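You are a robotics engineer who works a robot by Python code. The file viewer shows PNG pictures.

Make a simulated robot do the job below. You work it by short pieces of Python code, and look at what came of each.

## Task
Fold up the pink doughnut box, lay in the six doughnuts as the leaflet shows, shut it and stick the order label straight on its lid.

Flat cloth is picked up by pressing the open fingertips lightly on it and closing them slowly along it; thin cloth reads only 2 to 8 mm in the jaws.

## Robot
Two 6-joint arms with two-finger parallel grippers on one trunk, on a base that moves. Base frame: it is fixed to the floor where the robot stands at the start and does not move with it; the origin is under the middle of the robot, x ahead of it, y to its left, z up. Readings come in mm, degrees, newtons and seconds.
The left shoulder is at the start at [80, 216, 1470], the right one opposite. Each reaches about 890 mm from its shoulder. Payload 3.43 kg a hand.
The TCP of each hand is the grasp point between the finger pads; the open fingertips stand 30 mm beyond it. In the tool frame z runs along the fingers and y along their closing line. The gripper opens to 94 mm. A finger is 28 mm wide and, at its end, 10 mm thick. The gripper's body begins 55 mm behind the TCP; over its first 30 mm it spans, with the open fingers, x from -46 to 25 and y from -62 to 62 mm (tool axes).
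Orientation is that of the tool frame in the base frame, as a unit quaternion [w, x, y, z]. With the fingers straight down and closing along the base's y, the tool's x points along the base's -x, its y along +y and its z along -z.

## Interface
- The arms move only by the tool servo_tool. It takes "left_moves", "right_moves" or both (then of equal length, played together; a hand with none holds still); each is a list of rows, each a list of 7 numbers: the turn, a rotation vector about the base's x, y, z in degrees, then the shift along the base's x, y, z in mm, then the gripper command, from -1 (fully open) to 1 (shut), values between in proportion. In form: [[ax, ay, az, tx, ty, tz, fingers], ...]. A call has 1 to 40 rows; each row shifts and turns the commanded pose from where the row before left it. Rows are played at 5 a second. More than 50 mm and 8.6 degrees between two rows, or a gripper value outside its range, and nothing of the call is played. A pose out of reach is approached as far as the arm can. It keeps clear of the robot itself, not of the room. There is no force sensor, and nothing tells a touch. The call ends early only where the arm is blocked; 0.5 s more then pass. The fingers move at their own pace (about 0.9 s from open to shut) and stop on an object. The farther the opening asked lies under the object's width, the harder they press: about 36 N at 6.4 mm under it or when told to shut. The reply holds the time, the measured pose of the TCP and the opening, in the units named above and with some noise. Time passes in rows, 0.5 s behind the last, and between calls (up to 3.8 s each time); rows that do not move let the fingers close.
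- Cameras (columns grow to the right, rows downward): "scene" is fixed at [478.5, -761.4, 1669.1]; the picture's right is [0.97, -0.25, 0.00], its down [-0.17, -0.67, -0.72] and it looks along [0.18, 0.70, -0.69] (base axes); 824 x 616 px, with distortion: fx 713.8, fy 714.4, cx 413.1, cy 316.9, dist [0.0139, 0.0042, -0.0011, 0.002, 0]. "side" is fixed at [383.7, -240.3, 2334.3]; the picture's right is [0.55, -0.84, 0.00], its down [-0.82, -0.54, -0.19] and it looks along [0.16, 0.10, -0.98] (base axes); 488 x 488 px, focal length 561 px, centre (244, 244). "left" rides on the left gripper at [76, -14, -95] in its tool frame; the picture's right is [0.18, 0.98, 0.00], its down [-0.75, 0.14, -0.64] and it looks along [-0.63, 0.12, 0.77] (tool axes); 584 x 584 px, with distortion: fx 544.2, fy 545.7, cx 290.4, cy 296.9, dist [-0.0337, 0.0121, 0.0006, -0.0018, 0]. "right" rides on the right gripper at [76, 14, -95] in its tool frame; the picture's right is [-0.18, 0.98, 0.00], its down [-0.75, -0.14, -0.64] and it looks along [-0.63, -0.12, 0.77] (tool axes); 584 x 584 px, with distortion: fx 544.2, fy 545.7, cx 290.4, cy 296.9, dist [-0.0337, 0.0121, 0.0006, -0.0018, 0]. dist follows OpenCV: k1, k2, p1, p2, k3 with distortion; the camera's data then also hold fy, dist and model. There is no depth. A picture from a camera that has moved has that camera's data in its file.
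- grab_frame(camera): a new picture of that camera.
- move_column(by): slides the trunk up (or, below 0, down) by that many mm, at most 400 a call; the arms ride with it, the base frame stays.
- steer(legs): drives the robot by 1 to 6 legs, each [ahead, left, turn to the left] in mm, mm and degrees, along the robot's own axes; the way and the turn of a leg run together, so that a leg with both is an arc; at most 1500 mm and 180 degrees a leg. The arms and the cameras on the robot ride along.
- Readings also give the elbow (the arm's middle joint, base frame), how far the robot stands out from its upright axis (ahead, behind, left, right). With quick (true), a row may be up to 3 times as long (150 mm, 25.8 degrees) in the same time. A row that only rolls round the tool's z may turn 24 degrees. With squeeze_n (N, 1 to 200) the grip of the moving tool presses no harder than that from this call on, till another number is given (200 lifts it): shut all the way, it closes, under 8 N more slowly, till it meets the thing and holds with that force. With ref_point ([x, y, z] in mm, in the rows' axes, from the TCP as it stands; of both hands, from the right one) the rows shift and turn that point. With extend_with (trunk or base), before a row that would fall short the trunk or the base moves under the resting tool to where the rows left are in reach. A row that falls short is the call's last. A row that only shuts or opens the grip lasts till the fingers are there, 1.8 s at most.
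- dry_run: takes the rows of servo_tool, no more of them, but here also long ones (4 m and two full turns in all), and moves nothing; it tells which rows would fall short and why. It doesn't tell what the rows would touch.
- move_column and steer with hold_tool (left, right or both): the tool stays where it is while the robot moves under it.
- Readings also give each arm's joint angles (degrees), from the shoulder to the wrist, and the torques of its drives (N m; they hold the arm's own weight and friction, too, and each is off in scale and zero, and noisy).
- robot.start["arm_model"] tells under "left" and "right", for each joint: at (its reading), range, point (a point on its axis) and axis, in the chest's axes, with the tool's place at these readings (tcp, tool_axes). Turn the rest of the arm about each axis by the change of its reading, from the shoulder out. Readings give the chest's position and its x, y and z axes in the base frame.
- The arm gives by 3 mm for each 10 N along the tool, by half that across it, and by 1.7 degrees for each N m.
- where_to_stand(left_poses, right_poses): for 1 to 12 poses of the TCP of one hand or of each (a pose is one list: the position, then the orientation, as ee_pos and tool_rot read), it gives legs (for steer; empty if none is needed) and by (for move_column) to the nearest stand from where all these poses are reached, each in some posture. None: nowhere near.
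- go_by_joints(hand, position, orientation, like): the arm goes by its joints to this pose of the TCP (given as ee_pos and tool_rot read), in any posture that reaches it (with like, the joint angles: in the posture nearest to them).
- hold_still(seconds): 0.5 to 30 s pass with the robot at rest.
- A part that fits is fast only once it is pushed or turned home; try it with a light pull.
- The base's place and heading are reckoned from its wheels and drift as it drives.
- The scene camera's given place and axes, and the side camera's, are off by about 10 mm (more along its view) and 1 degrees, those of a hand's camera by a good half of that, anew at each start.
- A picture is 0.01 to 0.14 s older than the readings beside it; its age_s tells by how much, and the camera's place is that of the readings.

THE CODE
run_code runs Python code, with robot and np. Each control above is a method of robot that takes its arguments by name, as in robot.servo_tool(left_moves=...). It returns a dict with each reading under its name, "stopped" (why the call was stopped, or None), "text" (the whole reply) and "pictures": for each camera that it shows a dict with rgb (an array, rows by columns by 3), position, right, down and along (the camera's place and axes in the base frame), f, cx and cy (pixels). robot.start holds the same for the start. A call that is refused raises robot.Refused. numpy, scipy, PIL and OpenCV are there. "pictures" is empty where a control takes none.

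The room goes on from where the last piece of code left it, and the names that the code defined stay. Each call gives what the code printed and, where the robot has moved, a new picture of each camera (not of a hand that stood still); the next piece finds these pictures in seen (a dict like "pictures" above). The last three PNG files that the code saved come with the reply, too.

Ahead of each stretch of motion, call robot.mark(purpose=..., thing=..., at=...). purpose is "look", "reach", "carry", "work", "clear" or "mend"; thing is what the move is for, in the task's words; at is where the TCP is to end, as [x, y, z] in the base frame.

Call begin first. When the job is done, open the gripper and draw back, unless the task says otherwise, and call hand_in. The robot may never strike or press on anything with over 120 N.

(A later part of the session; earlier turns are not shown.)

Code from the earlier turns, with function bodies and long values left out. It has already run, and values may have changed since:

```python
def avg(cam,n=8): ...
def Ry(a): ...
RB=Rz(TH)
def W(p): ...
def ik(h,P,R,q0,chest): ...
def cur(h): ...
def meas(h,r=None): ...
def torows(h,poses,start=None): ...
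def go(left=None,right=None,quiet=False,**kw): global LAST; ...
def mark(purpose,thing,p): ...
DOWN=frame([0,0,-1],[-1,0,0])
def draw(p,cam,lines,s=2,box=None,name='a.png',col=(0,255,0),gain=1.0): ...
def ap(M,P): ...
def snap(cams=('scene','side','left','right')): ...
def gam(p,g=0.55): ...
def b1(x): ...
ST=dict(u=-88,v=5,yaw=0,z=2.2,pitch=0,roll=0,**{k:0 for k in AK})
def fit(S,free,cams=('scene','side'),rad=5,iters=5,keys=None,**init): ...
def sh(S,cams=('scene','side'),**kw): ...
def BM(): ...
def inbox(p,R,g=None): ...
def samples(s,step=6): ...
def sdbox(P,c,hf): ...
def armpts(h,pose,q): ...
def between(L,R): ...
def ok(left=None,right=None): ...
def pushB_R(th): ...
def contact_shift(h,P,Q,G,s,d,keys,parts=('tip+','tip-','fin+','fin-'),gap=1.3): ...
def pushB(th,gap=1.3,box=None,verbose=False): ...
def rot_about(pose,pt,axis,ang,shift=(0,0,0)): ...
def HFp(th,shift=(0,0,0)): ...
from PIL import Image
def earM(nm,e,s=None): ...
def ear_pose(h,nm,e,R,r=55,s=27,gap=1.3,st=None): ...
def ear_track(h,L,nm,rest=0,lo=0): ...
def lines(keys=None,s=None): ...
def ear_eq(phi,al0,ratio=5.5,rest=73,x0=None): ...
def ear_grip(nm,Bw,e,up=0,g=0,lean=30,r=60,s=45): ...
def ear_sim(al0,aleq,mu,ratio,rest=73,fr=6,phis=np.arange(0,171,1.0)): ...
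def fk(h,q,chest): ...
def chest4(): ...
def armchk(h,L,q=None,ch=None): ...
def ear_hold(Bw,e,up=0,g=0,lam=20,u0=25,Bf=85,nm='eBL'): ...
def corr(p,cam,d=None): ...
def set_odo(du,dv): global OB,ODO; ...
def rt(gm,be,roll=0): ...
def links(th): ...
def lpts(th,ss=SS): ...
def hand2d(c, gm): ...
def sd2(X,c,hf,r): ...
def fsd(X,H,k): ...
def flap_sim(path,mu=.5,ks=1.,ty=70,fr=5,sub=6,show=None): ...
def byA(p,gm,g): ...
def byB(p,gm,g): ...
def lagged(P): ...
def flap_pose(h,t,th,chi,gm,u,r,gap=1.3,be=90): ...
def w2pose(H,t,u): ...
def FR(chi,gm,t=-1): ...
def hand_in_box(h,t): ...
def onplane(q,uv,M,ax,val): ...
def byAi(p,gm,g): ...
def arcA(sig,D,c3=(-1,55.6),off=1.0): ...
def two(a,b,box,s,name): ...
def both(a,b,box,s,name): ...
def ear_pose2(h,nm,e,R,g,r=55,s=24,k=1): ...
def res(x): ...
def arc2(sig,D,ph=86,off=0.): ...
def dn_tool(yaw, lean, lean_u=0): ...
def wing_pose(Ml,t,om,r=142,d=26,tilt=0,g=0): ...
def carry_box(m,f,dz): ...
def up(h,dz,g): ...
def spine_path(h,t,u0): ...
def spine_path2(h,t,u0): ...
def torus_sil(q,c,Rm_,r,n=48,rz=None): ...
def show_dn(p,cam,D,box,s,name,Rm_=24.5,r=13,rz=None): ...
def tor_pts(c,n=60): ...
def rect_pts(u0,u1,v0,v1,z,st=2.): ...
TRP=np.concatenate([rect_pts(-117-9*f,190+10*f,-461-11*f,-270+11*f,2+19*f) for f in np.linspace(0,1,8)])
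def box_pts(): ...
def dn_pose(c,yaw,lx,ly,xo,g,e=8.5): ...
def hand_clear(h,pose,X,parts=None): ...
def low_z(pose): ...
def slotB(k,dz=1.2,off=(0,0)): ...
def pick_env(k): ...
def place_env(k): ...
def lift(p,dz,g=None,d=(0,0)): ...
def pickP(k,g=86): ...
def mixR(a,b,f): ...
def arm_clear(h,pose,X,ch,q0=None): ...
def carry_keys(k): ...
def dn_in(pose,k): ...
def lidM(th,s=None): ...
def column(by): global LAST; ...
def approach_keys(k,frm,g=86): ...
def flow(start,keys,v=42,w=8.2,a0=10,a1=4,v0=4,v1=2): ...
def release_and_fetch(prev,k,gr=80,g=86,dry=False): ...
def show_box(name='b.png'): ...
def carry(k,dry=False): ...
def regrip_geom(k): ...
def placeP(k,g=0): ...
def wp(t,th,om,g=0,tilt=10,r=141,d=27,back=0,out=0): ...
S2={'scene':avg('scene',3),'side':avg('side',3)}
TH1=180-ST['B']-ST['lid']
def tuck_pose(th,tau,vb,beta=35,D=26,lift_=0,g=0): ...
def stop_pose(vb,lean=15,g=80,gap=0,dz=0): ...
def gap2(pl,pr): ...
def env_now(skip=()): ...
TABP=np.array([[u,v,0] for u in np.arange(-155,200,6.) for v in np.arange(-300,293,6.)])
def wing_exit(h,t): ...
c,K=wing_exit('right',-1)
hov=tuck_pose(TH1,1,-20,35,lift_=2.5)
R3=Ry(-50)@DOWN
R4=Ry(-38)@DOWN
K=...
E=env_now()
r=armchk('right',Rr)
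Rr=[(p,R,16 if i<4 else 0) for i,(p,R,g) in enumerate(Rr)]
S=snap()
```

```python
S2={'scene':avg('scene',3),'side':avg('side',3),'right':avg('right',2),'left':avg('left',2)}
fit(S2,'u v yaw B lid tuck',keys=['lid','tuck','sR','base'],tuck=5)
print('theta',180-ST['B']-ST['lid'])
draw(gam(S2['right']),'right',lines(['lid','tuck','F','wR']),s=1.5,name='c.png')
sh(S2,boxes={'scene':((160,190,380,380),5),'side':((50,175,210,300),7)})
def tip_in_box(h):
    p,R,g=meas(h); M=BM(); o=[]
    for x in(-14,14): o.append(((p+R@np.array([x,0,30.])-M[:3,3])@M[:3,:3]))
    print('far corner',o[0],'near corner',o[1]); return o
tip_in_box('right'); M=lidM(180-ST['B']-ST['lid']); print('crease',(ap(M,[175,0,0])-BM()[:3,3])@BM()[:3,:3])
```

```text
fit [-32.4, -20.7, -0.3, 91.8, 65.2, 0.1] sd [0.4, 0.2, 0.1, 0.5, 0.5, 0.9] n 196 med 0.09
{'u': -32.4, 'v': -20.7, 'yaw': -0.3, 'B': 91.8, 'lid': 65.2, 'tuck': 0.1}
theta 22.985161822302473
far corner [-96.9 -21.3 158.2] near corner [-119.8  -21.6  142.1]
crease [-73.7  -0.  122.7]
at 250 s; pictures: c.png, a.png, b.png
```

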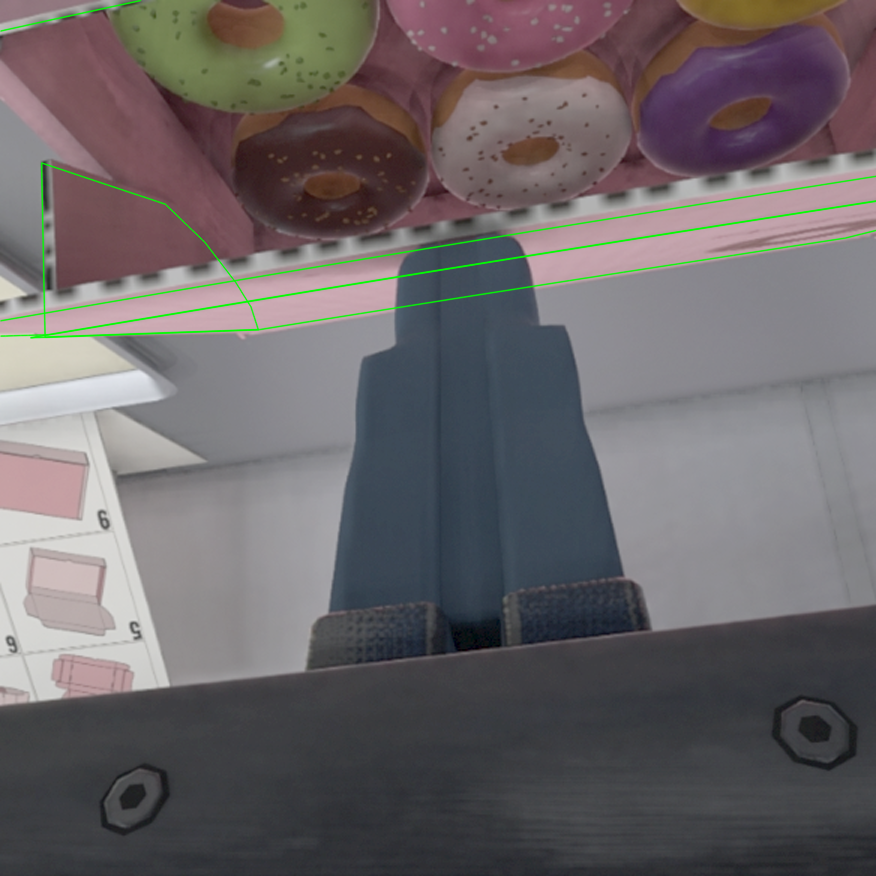

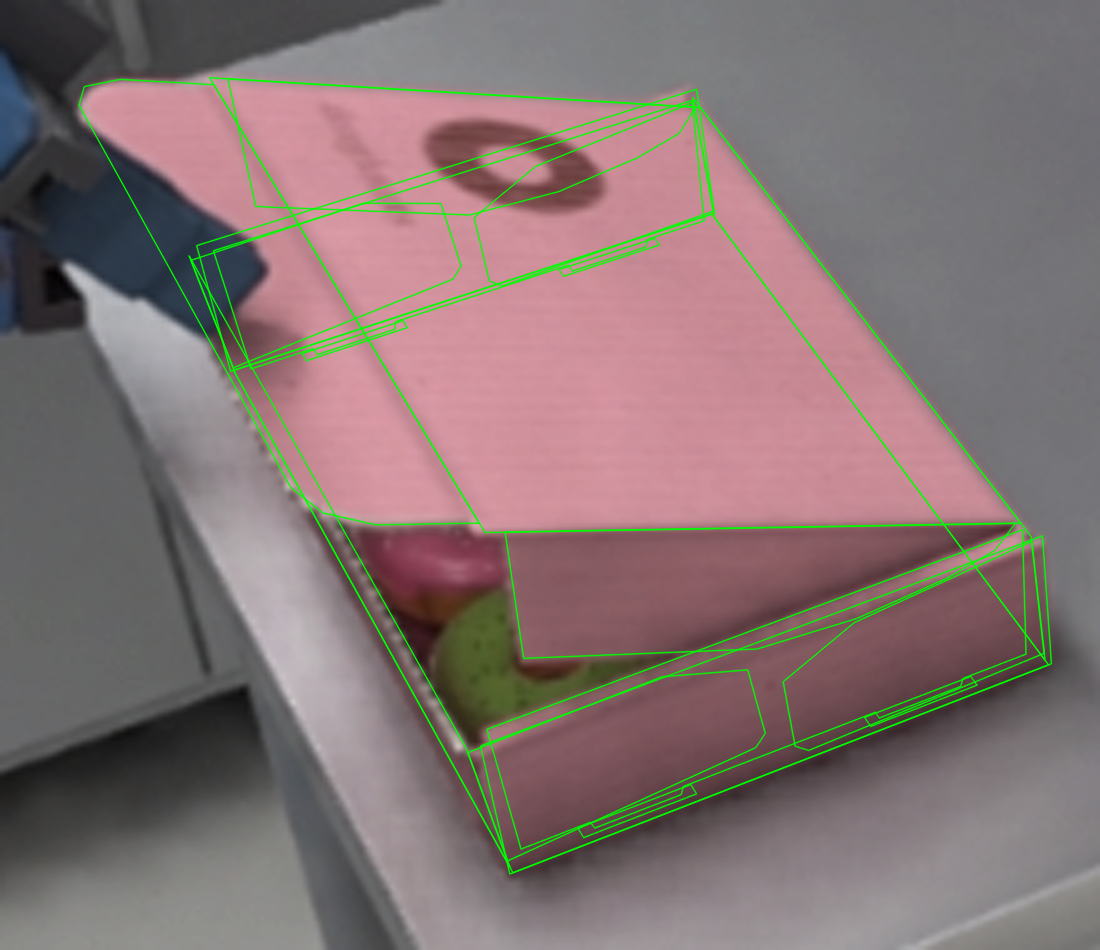

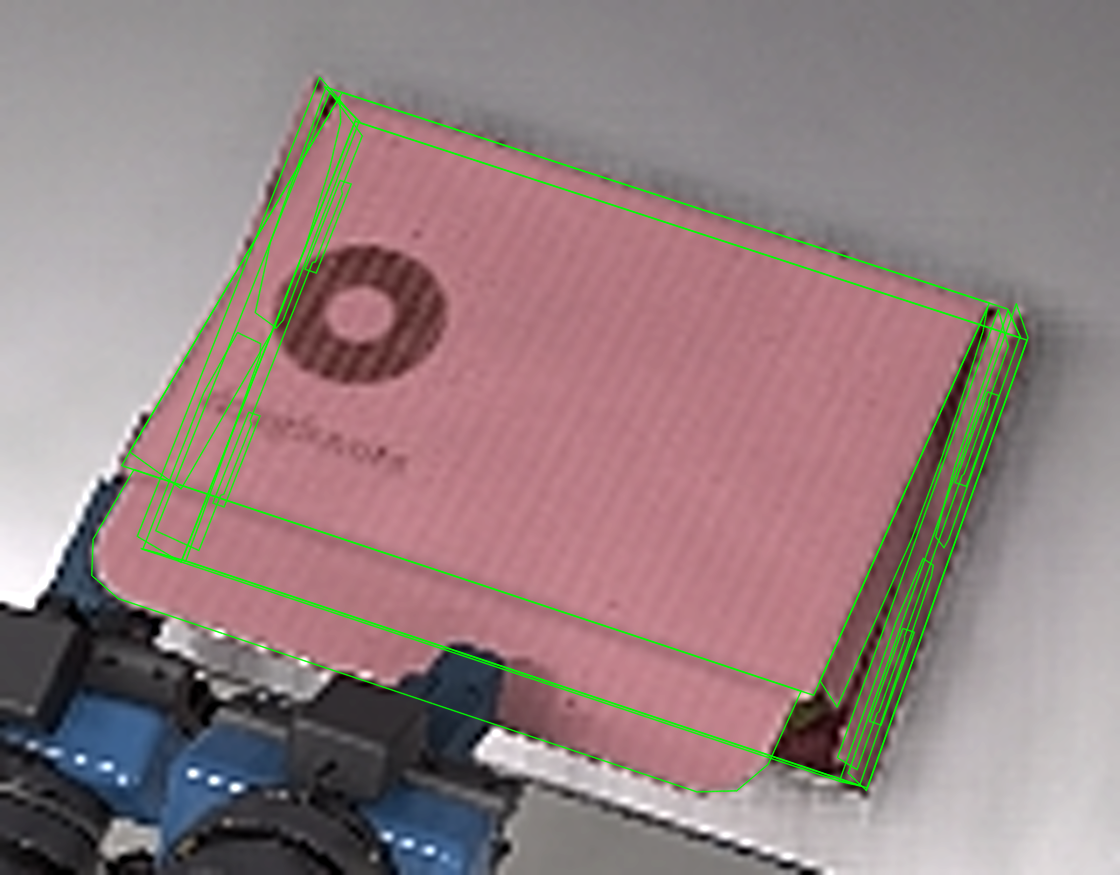

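```python
ST.update(tuck=4,yaw=-.1,v=-20); TH1=180-ST['B']-ST['lid']
cL,K=wing_exit('left',1)
stp=stop_pose(5,18,80,gap=1.0)
R3=Ry(-50)@DOWN; R4=Ry(-30)@DOWN; R5=Ry(-20)@DOWN
K+=[(np.array([-95,158,120.])-R3[:,2]*30,R3,16),(np.array([10,115,128.])-R4[:,2]*30,R4,80),(np.array([92,22,92.])-R5[:,2]*30,R5,80),lift(stp,22,d=(5,0)),stp]
L=flow(cL,K,v=40,a0=6,v0=3,a1=3); L=[(p,R,16 if i<5 else 80) for i,(p,R,g) in enumerate(L)]
ST.update(wL=89); E=env_now(); r=armchk('left',L)
tk=tuck_pose(TH1,6,-20,35)
print(np.c_[[p[0]+30*p[1][:,2] for p in L],[hand_clear('left',p,E) for p in L],[hand_clear('left',p,TABP) for p in L],[arm_clear('left',p,E[::6],chest4()) for p in L],r].round()); between(L,[tk])
print(tk[0]-cur('right')[0])
```

```text
[[ -90.  103.   86.    3.   69.  121.   49.  250.    0.  -28.  -17.   94.  -87.  -28.  101.]
 [-101.  104.   88.    5.   73.  132.   47.  255.    0.  -29.  -19.   95.  -87.  -29.  101.]
 [-113.  108.   92.   10.   78.  143.   45.  262.    0.  -29.  -21.   99.  -83.  -29.   96.]
 [-117.  128.   96.   13.   82.  148.   43.  260.    0.  -23.  -23.  104.  -66.  -25.   76.]
 [-118.  145.  101.   20.   89.  153.   38.  253.    0.  -18.  -24.  109.  -41.  -26.   48.]
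 [-111.  153.  110.   -6.   98.  152.   33.  242.    0.  -14.  -23.  114.  -21.  -35.   26.]
 [ -98.  158.  119.   -1.  109.  149.   30.  230.    0.  -11.  -18.  117.  -11.  -49.   15.]
 [ -69.  153.  124.    4.  116.  140.   32.  227.    0.  -10.   -9.  115.   -8.  -62.   11.]
 [ -36.  139.  127.   20.  120.  136.   38.  238.    0.  -11.   -0.  109.   -7.  -71.   11.]
 [  -5.  124.  128.   31.  122.  137.   37.  257.    0.  -12.    8.  102.   -6.  -78.   11.]
 [  23.  107.  127.   44.  121.  134.   34.  278.    0.  -13.   15.   94.   -6.  -81.   12.]
 [  47.   89.  121.   49.  116.  131.   35.  295.    0.  -14.   21.   85.   -6.  -80.   14.]
 [  67.   70.  114.   50.  109.  130.   36.  311.    0.  -15.   26.   77.   -6.  -79.   15.]
 [  82.   52.  106.   49.  101.  132.   38.  325.    0.  -17.   30.   68.   -7.  -77.   17.]
 [  91.   33.   97.   45.   93.  136.   40.  336.    0.  -18.   34.   60.   -7.  -75.   19.]
 [  91.   15.   89.   38.   85.  139.   42.  340.    0.  -20.   37.   54.   -7.  -73.   21.]
 [  88.   -1.   81.   30.   77.  138.   43.  340.    0.  -21.   38.   51.   -7.  -72.   22.]
 [  83.  -12.   73.   21.   69.  136.   45.  339.    0.  -22.   39.   48.   -7.  -70.   24.]
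 [  80.  -15.   63.   12.   59.  131.   44.  339.    0.  -23.   39.   46.   -7.  -69.   24.]
 [  78.  -15.   54.    7.   50.  125.   42.  339.    0.  -23.   39.   44.   -7.  -67.   24.]
 [  76.  -15.   48.    4.   44.  122.   41.  339.    0.  -23.   40.   43.   -7.  -66.   25.]
 [  76.  -15.   44.    2.   41.  120.   40.  339.    0.  -23.   40.   42.   -8.  -65.   25.]]
between hands (28, 21)
[-3.2  1.3 -7.2]
at 250 s; pictures: none, as the robot has not moved
```

```python
K[2]=(K[2][0]+[0,6,0],K[2][1],16); K[3]=(K[3][0]+[0,8,0],K[3][1],16)
L=flow(cL,K,v=40,a0=6,v0=3,a1=3); L=[(p,R,16 if (p+30*R[:,2])[0]<0 else 80) for p,R,g in L]
print([round(hand_clear('left',p,E)) for p in L]); between(L,[tk])
assert min(hand_clear('left',p,E) for p in L[3:-4])>8 and ok(left=L)
c0=cur('right'); mid=(c0[0]+[-3.2,.6,-2],c0[1],0)
mark('clear','left wing of the lid',L[3][0]); go(left=[cL,cL,cL],right=[mid,tk,tk],quiet=True)
mark('reach','back of the box, to steady it',stp[0]); go(left=L)
S=snap()
a=draw(gam(S['right']),'right',lines(['lid','tuck','F']),s=1.2,name=None); b=draw(gam(S['left']),'left',lines(['lid','B','base']),s=1.2,name=None); Image.fromarray(np.hstack([b,a])).save('c.png')
sh(S,boxes={'scene':((130,130,420,400),3.4),'side':((30,160,230,320),5)})
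```

```text
[3, 5, 10, 13, 21, 31, 36, 31, 31, 33, 45, 49, 51, 49, 45, 38, 31, 22, 12, 7, 4, 2]
between hands (28, 21)
left at [ 66.4 -17.6  72.3] err [ 0.1 -2.5 -0.5] rot err [0.2 0.2 0.1] g 80.0 q [-22.9, 39.8, 0.0, 41.4, -7.8, -64.9, 25.2] tq [-0.12, 20.88, -0.92, 6.56, -0.22, 0.3, -0.12]
right at [-163.8  -39.2  167.7] err [-1.4  0.5  0.6] rot err [-0.3  0.   0.2] g 0.0 q [-37.9, -6.0, 0.0, 119.6, -20.8, -85.0, 34.2] tq [-0.95, 7.01, -0.2, 5.67, -0.4, 0.59, 0.15]
t 256.9 chest [-66.0, 10.4, 1486.3] stopped None
at 257 s; pictures: scene, right, left, side, c.png, a.png, b.png
```

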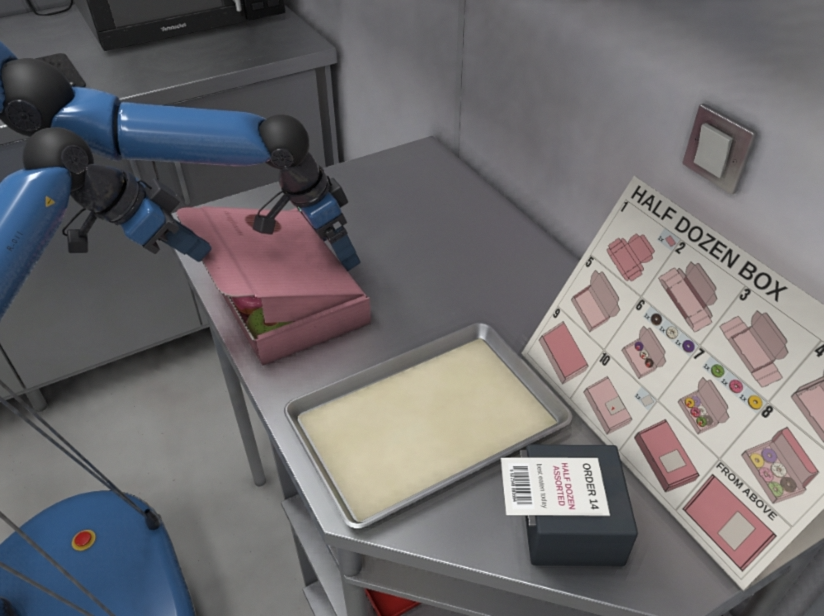

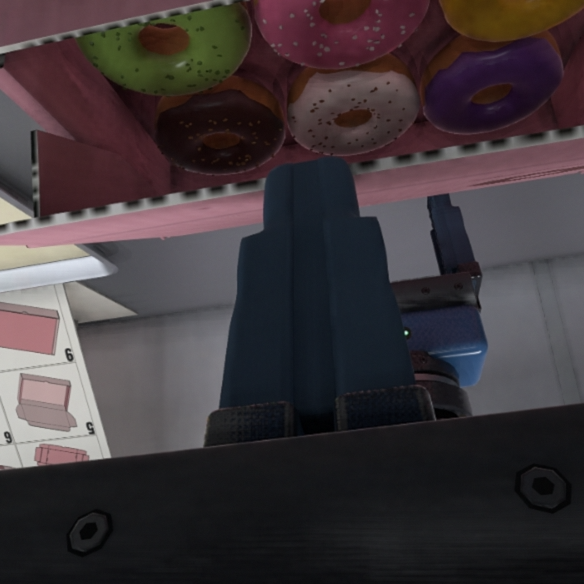

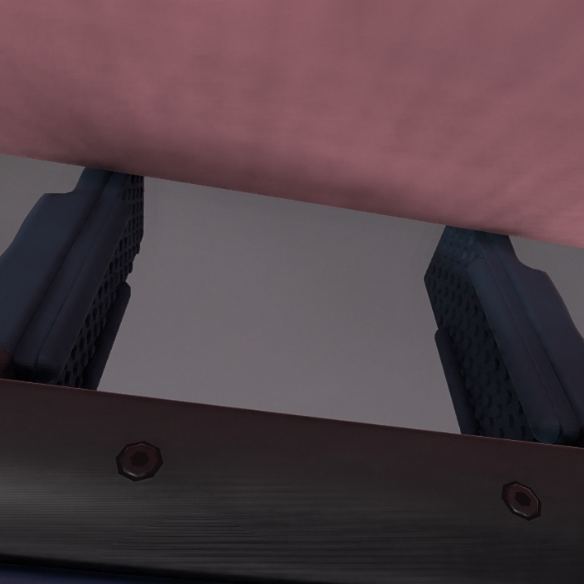

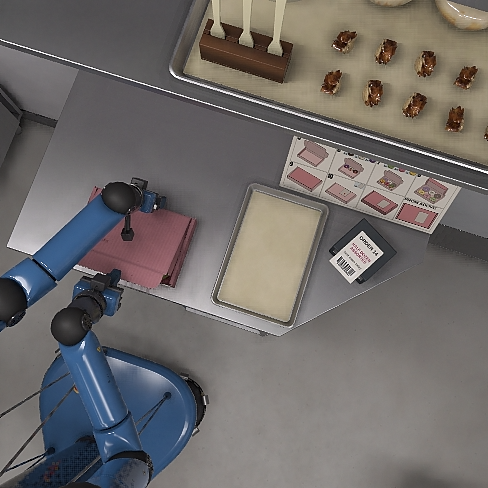

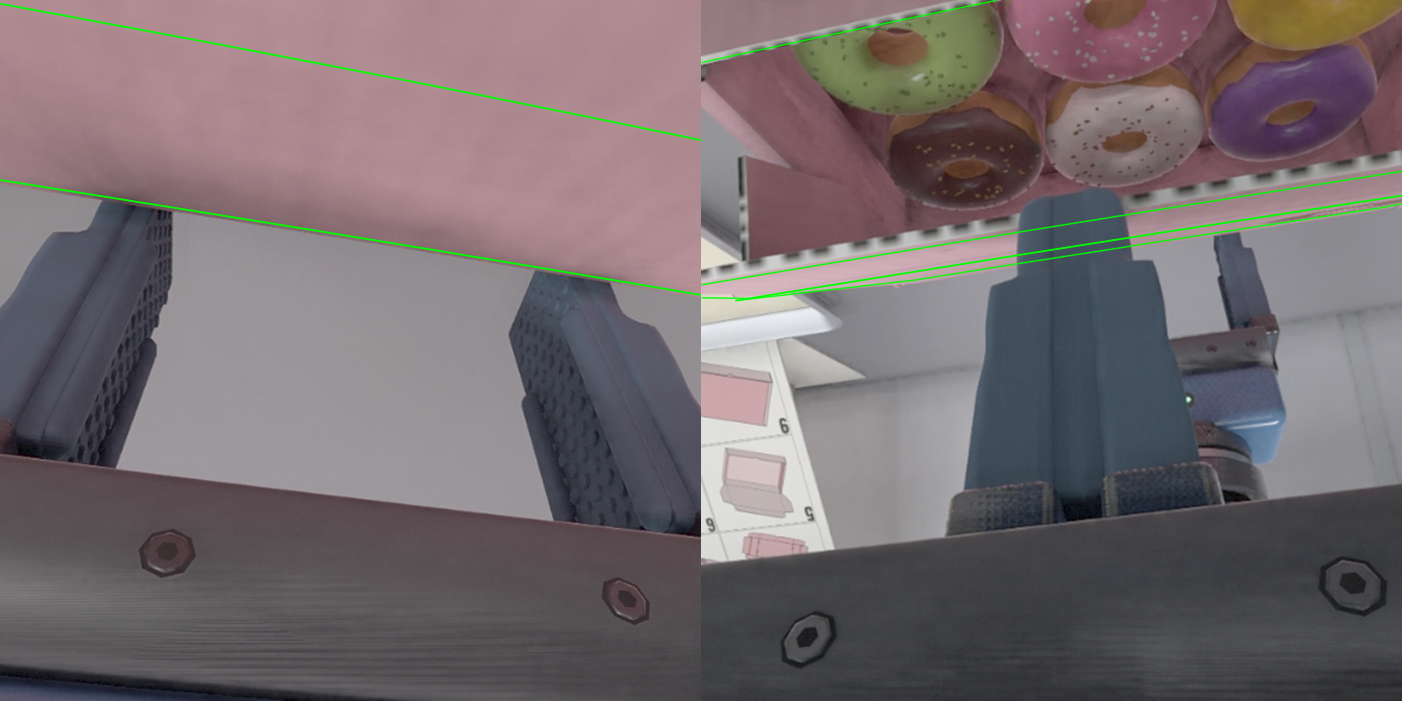

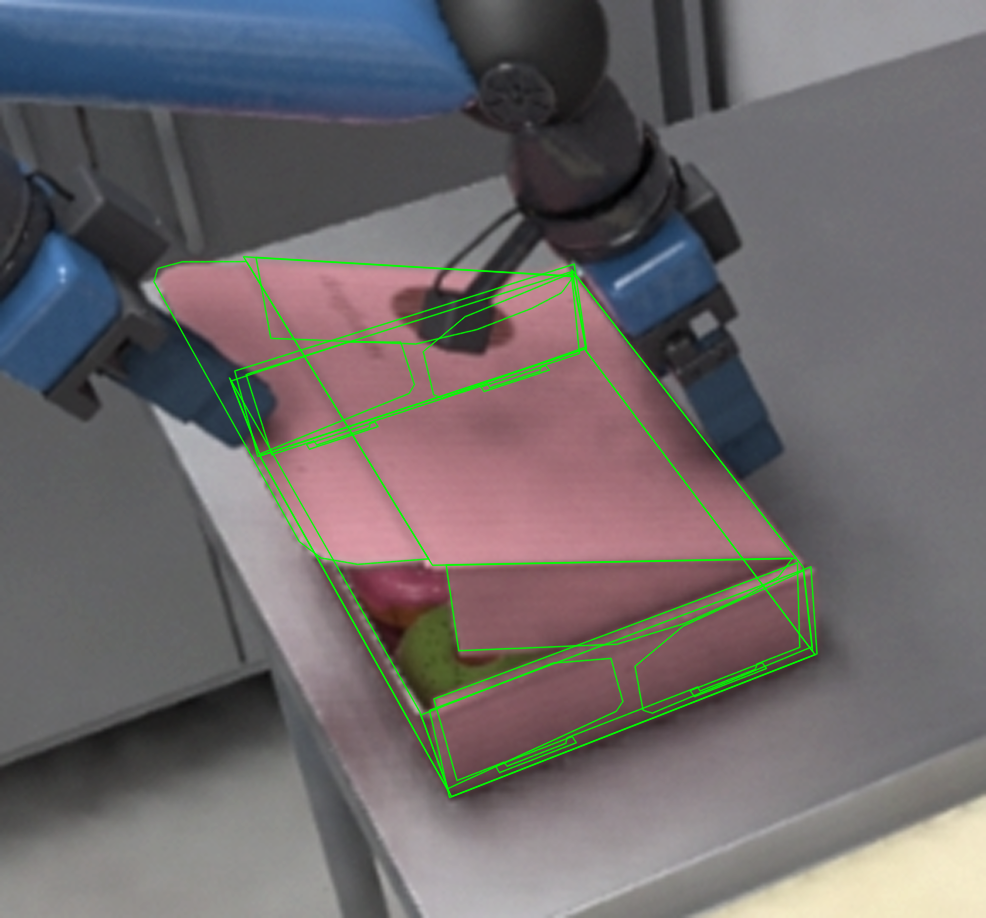

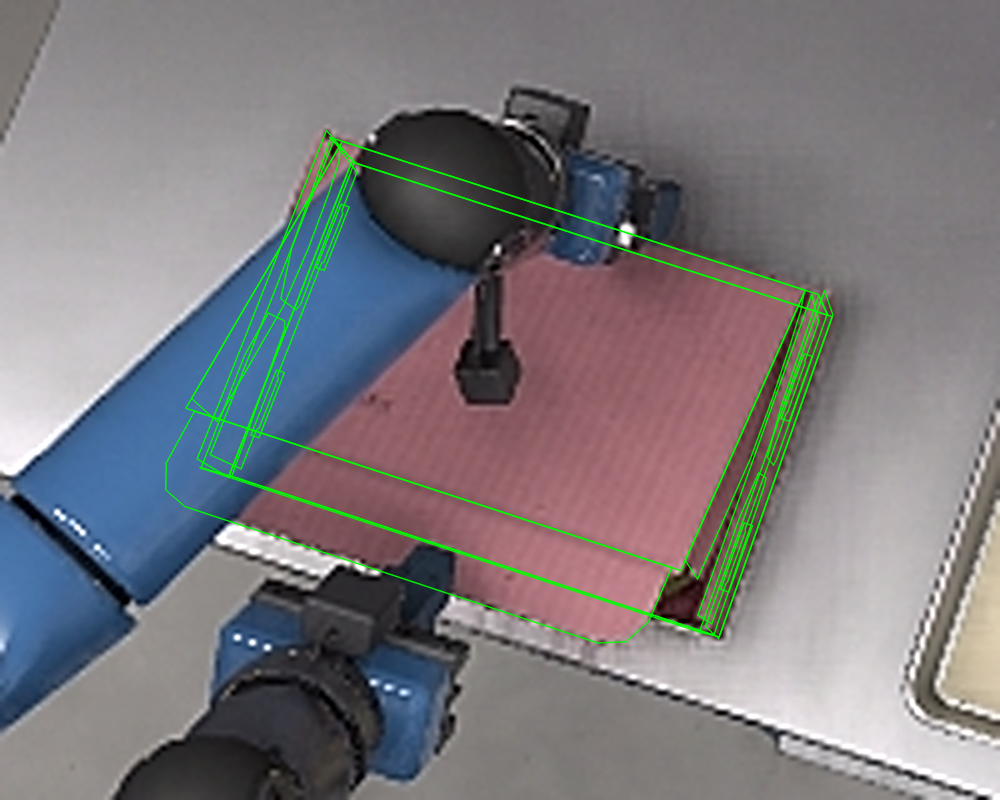

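```python
taus=[12,23,36,49,61,73,85,95,102,105]
Rr=[lift(tuck_pose(TH1,t,-20,35),0,d=(np.interp(t,[20,100],[0,4.]),0)) for t in taus]
print(np.round(np.array(torows('right',Rr))[:,3:6],1)); between([cur('left')],Rr)
mark('work','tuck flap of the lid',Rr[-1][0]); go(right=Rr)
S=snap(); tip_in_box('right'); ST.update(tuck=102)
a=draw(gam(S['right']),'right',lines(['lid','tuck','F']),s=1.5,name='c.png')
sh(S,cams=('scene',),boxes={'scene':((130,130,420,400),3.6)})
```

```text
[[ -1.3  -0.4  -4.8]
 [ -0.9  -0.3  -9.1]
 [  1.5   0.4 -10.8]
 [  3.9   1.  -10.3]
 [  4.8   1.3  -7.7]
 [  4.    1.1  -4.1]
 [  4.8   1.3  -3.3]
 [  4.4   1.2  -2. ]
 [  3.2   0.9  -0.9]
 [  1.3   0.3  -0.3]]
between hands (32, 0)
left at [ 68.1 -16.6  72.9] err [ 1.7 -1.5  0.1] rot err [ 0.1 -0.1  0.2] g 80.0 q [-22.9, 39.8, 0.0, 41.6, -7.8, -64.9, 25.3] tq [-0.62, 18.7, -0.95, 4.95, 0.05, -0.37, -0.21]
right at [-137.1  -40.4  113.5] err [-1.4 -0.6 -0.2] rot err [ 0.1  0.1 -0.1] g 0.0 q [-35.1, -4.5, 0.0, 108.3, -19.9, -75.1, 35.6] tq [-0.79, 8.07, -0.2, 5.74, -0.3, 0.66, 0.14]
t 259.0 chest [-65.5, 10.4, 1486.3] stopped None
far corner [-76.1 -20.6  96.9] near corner [-99.  -20.5  80.9]
at 259 s; pictures: scene, right, side, c.png, a.png
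```

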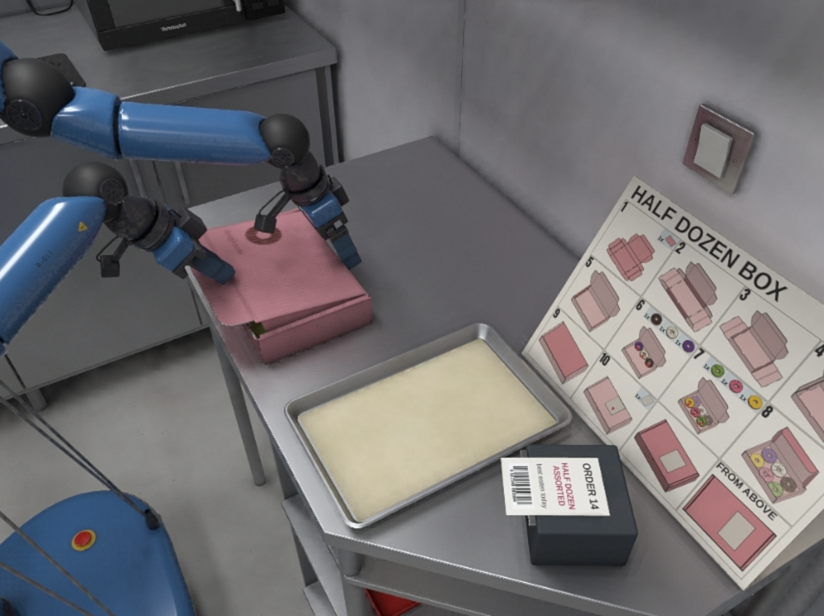

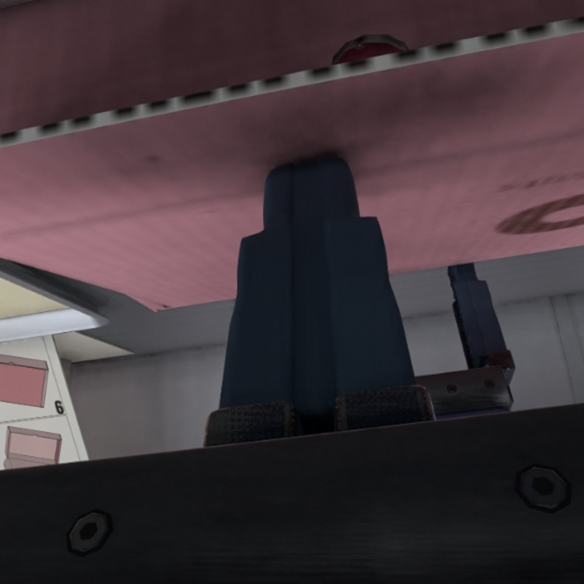

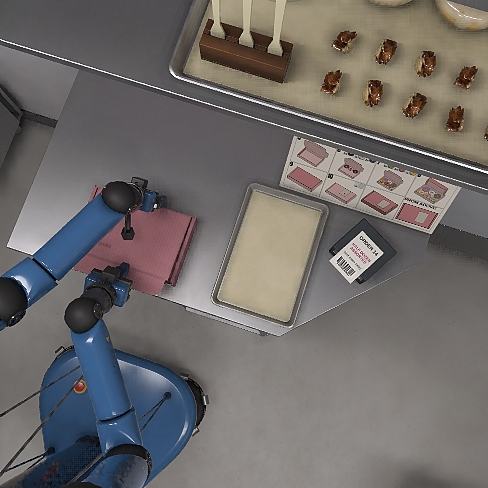

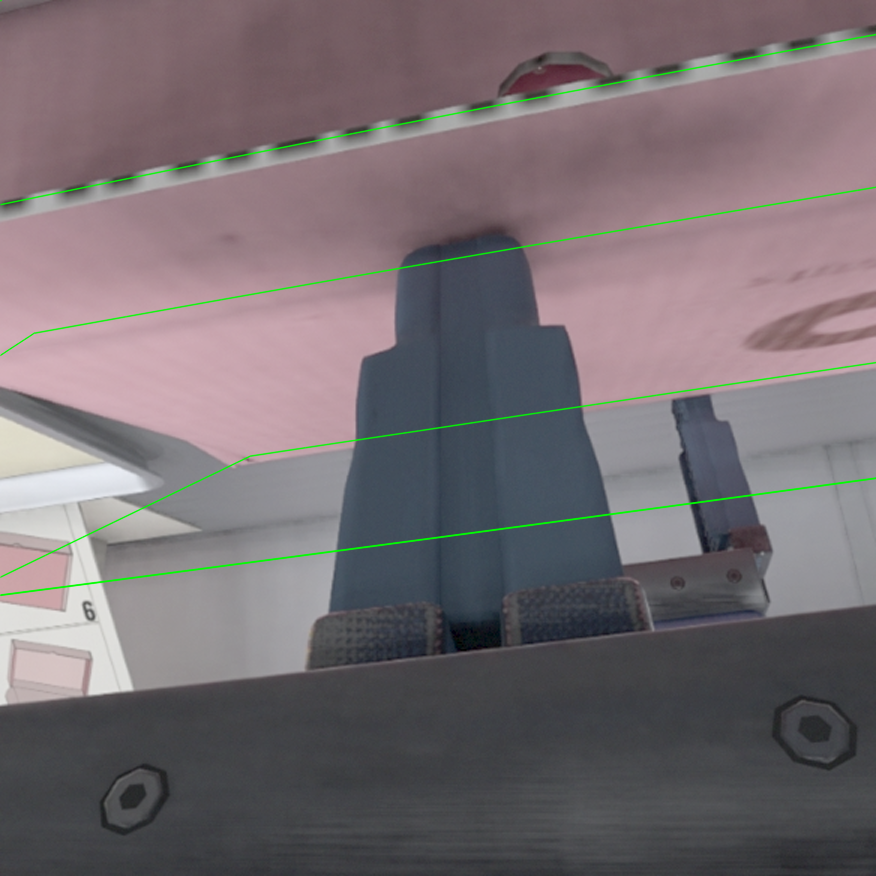

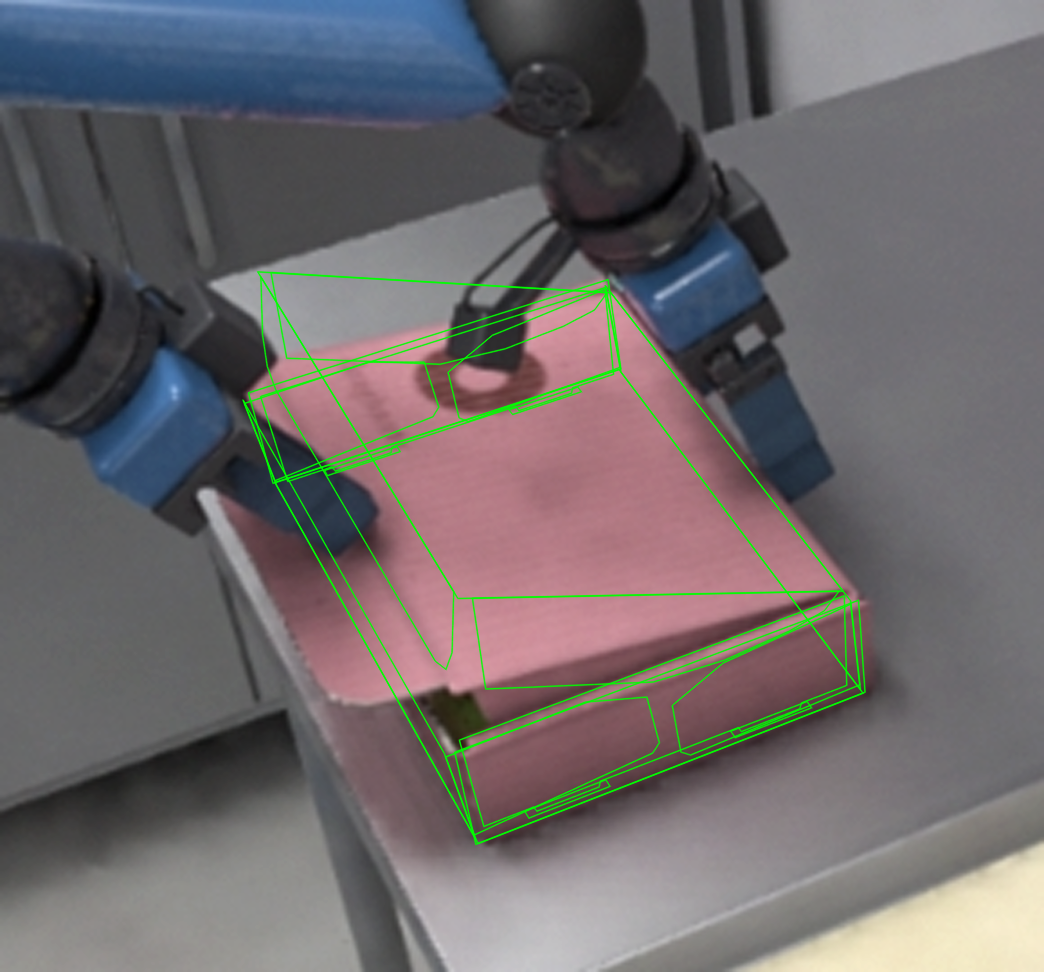

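```python
S2={'scene':avg('scene',3),'side':avg('side',3),'right':avg('right',2)}
fit(S2,'u v yaw lid tuck',keys=['lid','tuck','sR','base'],u=-29,lid=79,tuck=20,rad=7)
TH2=180-ST['B']-ST['lid']; print('theta',TH2)
draw(gam(S2['right']),'right',lines(['lid','tuck','F','wR']),s=1.4,name='c.png')
sh(S2,boxes={'scene':((160,190,380,380),5),'side':((50,175,210,300),7)})
tip_in_box('right')
for beta in(65,72,78):
  for vb in(-20,-40):
    R=Ry(-beta)@DOWN; P=[inbox(np.array([u,vb,75.])-30*R[:,2],R,0) for u in(-145,-110,-82)]
    print(beta,vb); print(armchk('right',P).round())
```

```text
fit [-28.3, -21.2, 0.1, 80.4, 0.7] sd [0.3, 0.2, 0.1, 0.2, 1.4] n 133 med 0.15
{'u': -28.3, 'v': -21.2, 'yaw': 0.1, 'lid': 80.4, 'tuck': 0.7}
theta 7.8152820082531065
far corner [-80.2 -19.1  96.9] near corner [-103.2  -18.9   80.9]
65 -20
[[ 46. 283.   0. -54. -19. 101. -64. -54.  81.]
 [ 48. 263.   0. -48. -15.  99. -62. -49.  76.]
 [ 51. 249.   0. -43. -12.  96. -60. -45.  73.]]
65 -40
[[ 44. 291.   0. -51. -21. 103. -64. -51.  80.]
 [ 46. 269.   0. -44. -18. 101. -62. -46.  75.]
 [ 49. 253.   0. -40. -14.  98. -59. -42.  71.]]
72 -20
[[ 48. 284.   0. -56. -18.  96. -76. -54.  92.]
 [ 51. 264.   0. -49. -15.  94. -76. -48.  89.]
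 [ 54. 250.   0. -45. -12.  91. -75. -44.  87.]]
72 -40
[[ 45. 292.   0. -53. -21.  98. -77. -51.  92.]
 [ 48. 270.   0. -46. -18.  96. -76. -45.  89.]
 [ 52. 255.   0. -41. -14.  93. -75. -40.  86.]]
78 -20
[[ 48. 281.   0. -58. -18.  91. -87. -56. 102.]
 [ 51. 262.   0. -51. -15.  89. -88. -49. 101.]
 [ 54. 248.   0. -46. -12.  86. -89. -44. 100.]]
78 -40
[[ 46. 290.   0. -55. -20.  93. -88. -53. 103.]
 [ 49. 269.   0. -47. -17.  90. -89. -46. 101.]
 [ 52. 253.   0. -42. -14.  88. -90. -41. 100.]]
at 259 s; pictures: c.png, a.png, b.png
```

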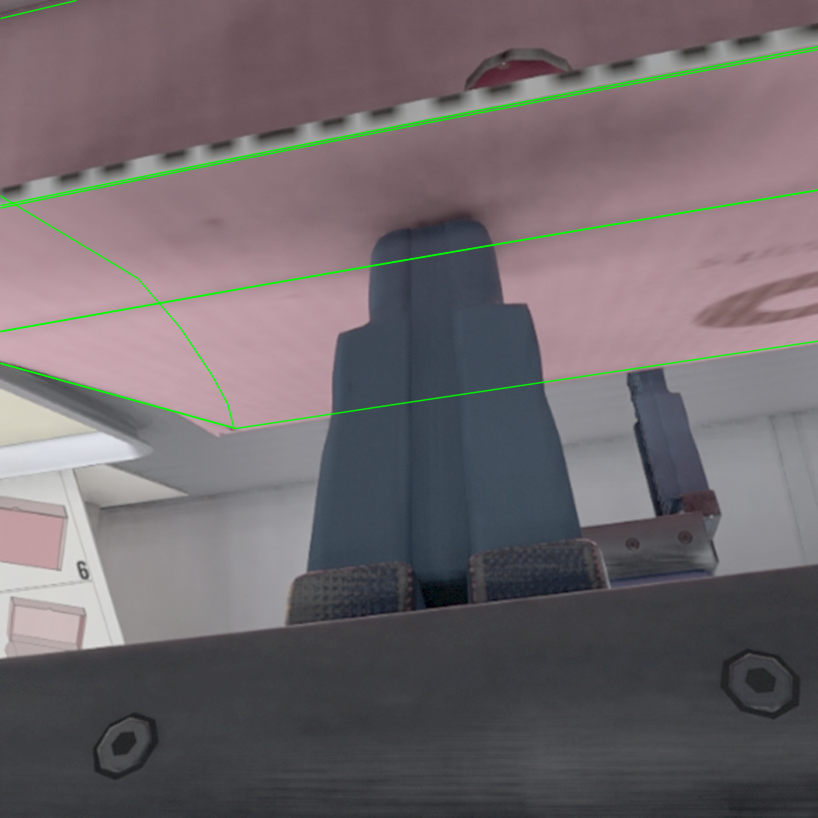

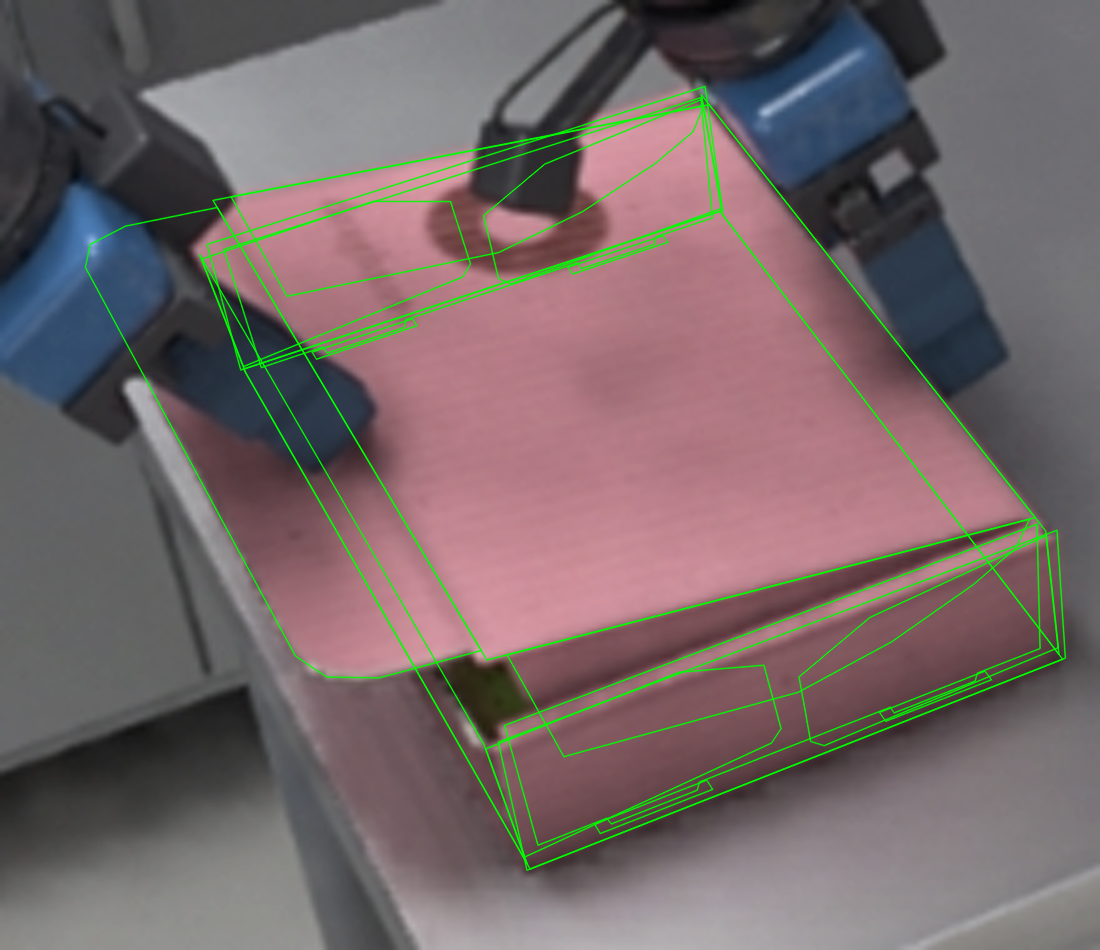

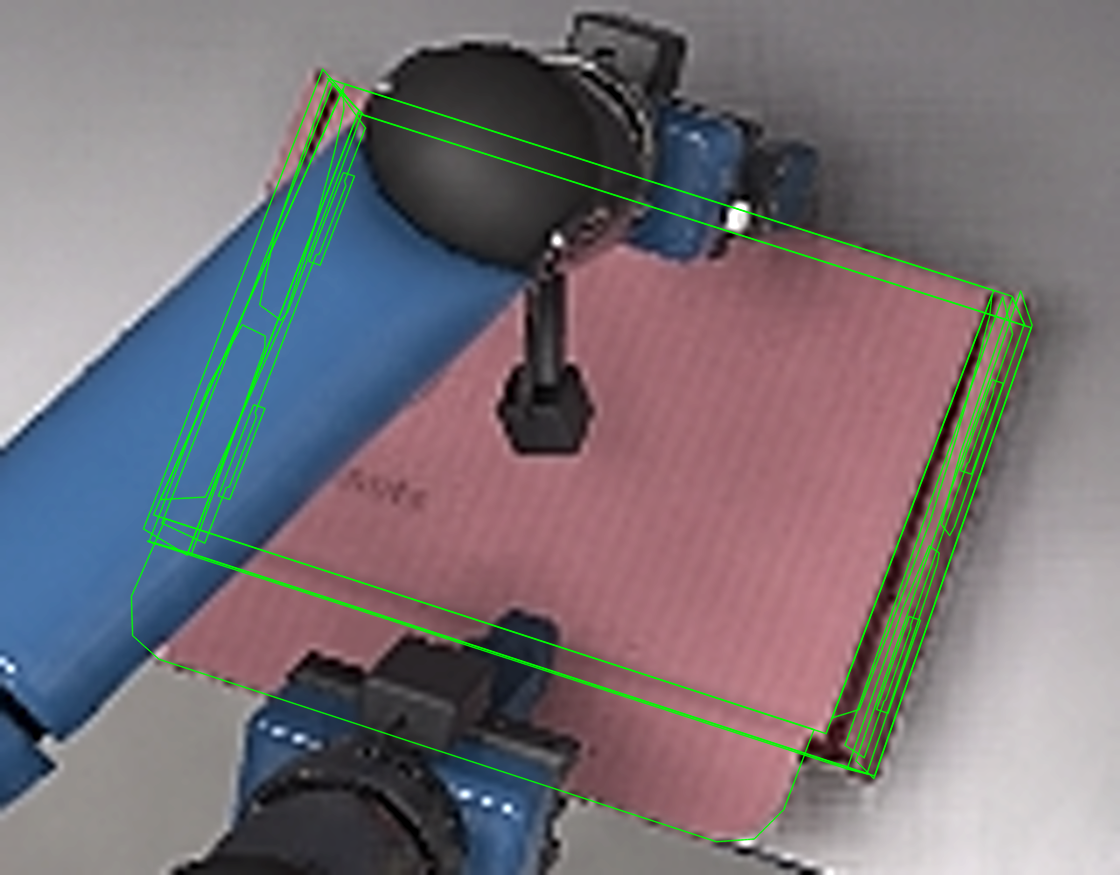

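```python
ST.update(tuck=3.5)
def face_pose(u,z,beta=74,vb=-36,s=11,g=0):
    # the point of the fingertips' end face that lies s mm above its lower corner is at (u, z) of the box
    R=Ry(-beta)@DOWN; return inbox(np.array([u,vb,z])-(14-s)*R[:,0]-30*R[:,2],R,g)
c=cur('right'); pre=face_pose(-140,83.5)
K=[lift(c,9,d=(-5,0)),face_pose(-130,106,52,-28),face_pose(-145,96,68,-34),pre]
Rr=flow(c,K,v=25,a0=6,v0=3,a1=3); E=env_now()
print(np.c_[[p[0]+30*p[1][:,2] for p in Rr],[hand_clear('right',p,E) for p in Rr],[hand_clear('right',p,TABP) for p in Rr],armchk('right',Rr)].round()); between([cur('left')],Rr)
assert ok(right=Rr) and min(hand_clear('right',p,E) for p in Rr[1:])>3
mark('mend','tuck flap of the lid',pre[0]); go(right=Rr)
S2={'scene':avg('scene',3),'side':avg('side',3),'right':avg('right',2)}
fit(S2,'u v yaw lid tuck',keys=['lid','tuck','sR','base'],rad=7); print('theta',180-ST['B']-ST['lid']); tip_in_box('right')
draw(gam(S2['right']),'right',lines(['lid','tuck','F']),s=1.4,name='c.png'); sh(S2,cams=('scene',),boxes={'scene':((130,190,380,380),4.4)})
```

```text
[[-121.  -40.   94.    7.   87.   38.  228.    0.  -35.   -5.  109.  -20.  -76.   35.]
 [-127.  -40.  100.   12.   92.   36.  231.    0.  -37.   -6.  111.  -22.  -75.   37.]
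 [-138.  -43.  103.   14.   95.   34.  240.    0.  -39.  -10.  113.  -27.  -70.   41.]
 [-151.  -47.  107.   16.   97.   33.  257.    0.  -43.  -15.  114.  -35.  -64.   48.]
 [-160.  -51.  109.   17.   99.   34.  272.    0.  -46.  -18.  113.  -43.  -59.   57.]
 [-167.  -53.  106.   18.   97.   36.  284.    0.  -49.  -20.  111.  -52.  -56.   66.]
 [-171.  -54.  102.   17.   93.   39.  291.    0.  -52.  -21.  108.  -61.  -54.   74.]
 [-172.  -56.   98.   15.   89.   42.  293.    0.  -53.  -21.  105.  -67.  -53.   81.]
 [-171.  -57.   93.   12.   83.   45.  293.    0.  -53.  -21.  102.  -73.  -52.   87.]
 [-169.  -57.   89.    8.   78.   45.  291.    0.  -53.  -21.  100.  -77.  -52.   91.]
 [-167.  -57.   86.    6.   75.   46.  289.    0.  -53.  -20.   98.  -79.  -51.   93.]]
between hands (37, 0)
left at [ 66.3 -16.7  71. ] err [-0.  -1.5 -1.8] rot err [0. 0. 0.] g 80.1 q [-22.9, 39.7, 0.0, 41.6, -7.7, -65.0, 25.1] tq [-0.41, 19.44, -1.0, 4.88, -0.11, -0.05, -0.2]
right at [-195.5  -57.    94.3] err [ 0.7  0.4 -0.4] rot err [-0.1  0.   0.1] g 0.0 q [-52.8, -20.4, 0.0, 98.4, -79.0, -51.1, 92.6] tq [-1.4, 2.89, -0.11, 6.33, -0.72, -0.11, 0.07]
t 261.7 chest [-65.5, 10.2, 1486.9] stopped None
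fit [-29.3, -21.2, -0.1, 76.8, 1.4] sd [0.2, 0.2, 0.1, 0.1, 1.0] n 159 med 0.14
{'u': -29.3, 'v': -21.2, 'yaw': -0.1, 'lid': 76.8, 'tuck': 1.4}
theta 11.455540653990127
far corner [-133.5  -35.9   99.5] near corner [-141.2  -36.    72.6]
at 262 s; pictures: scene, right, side, c.png, a.png
```

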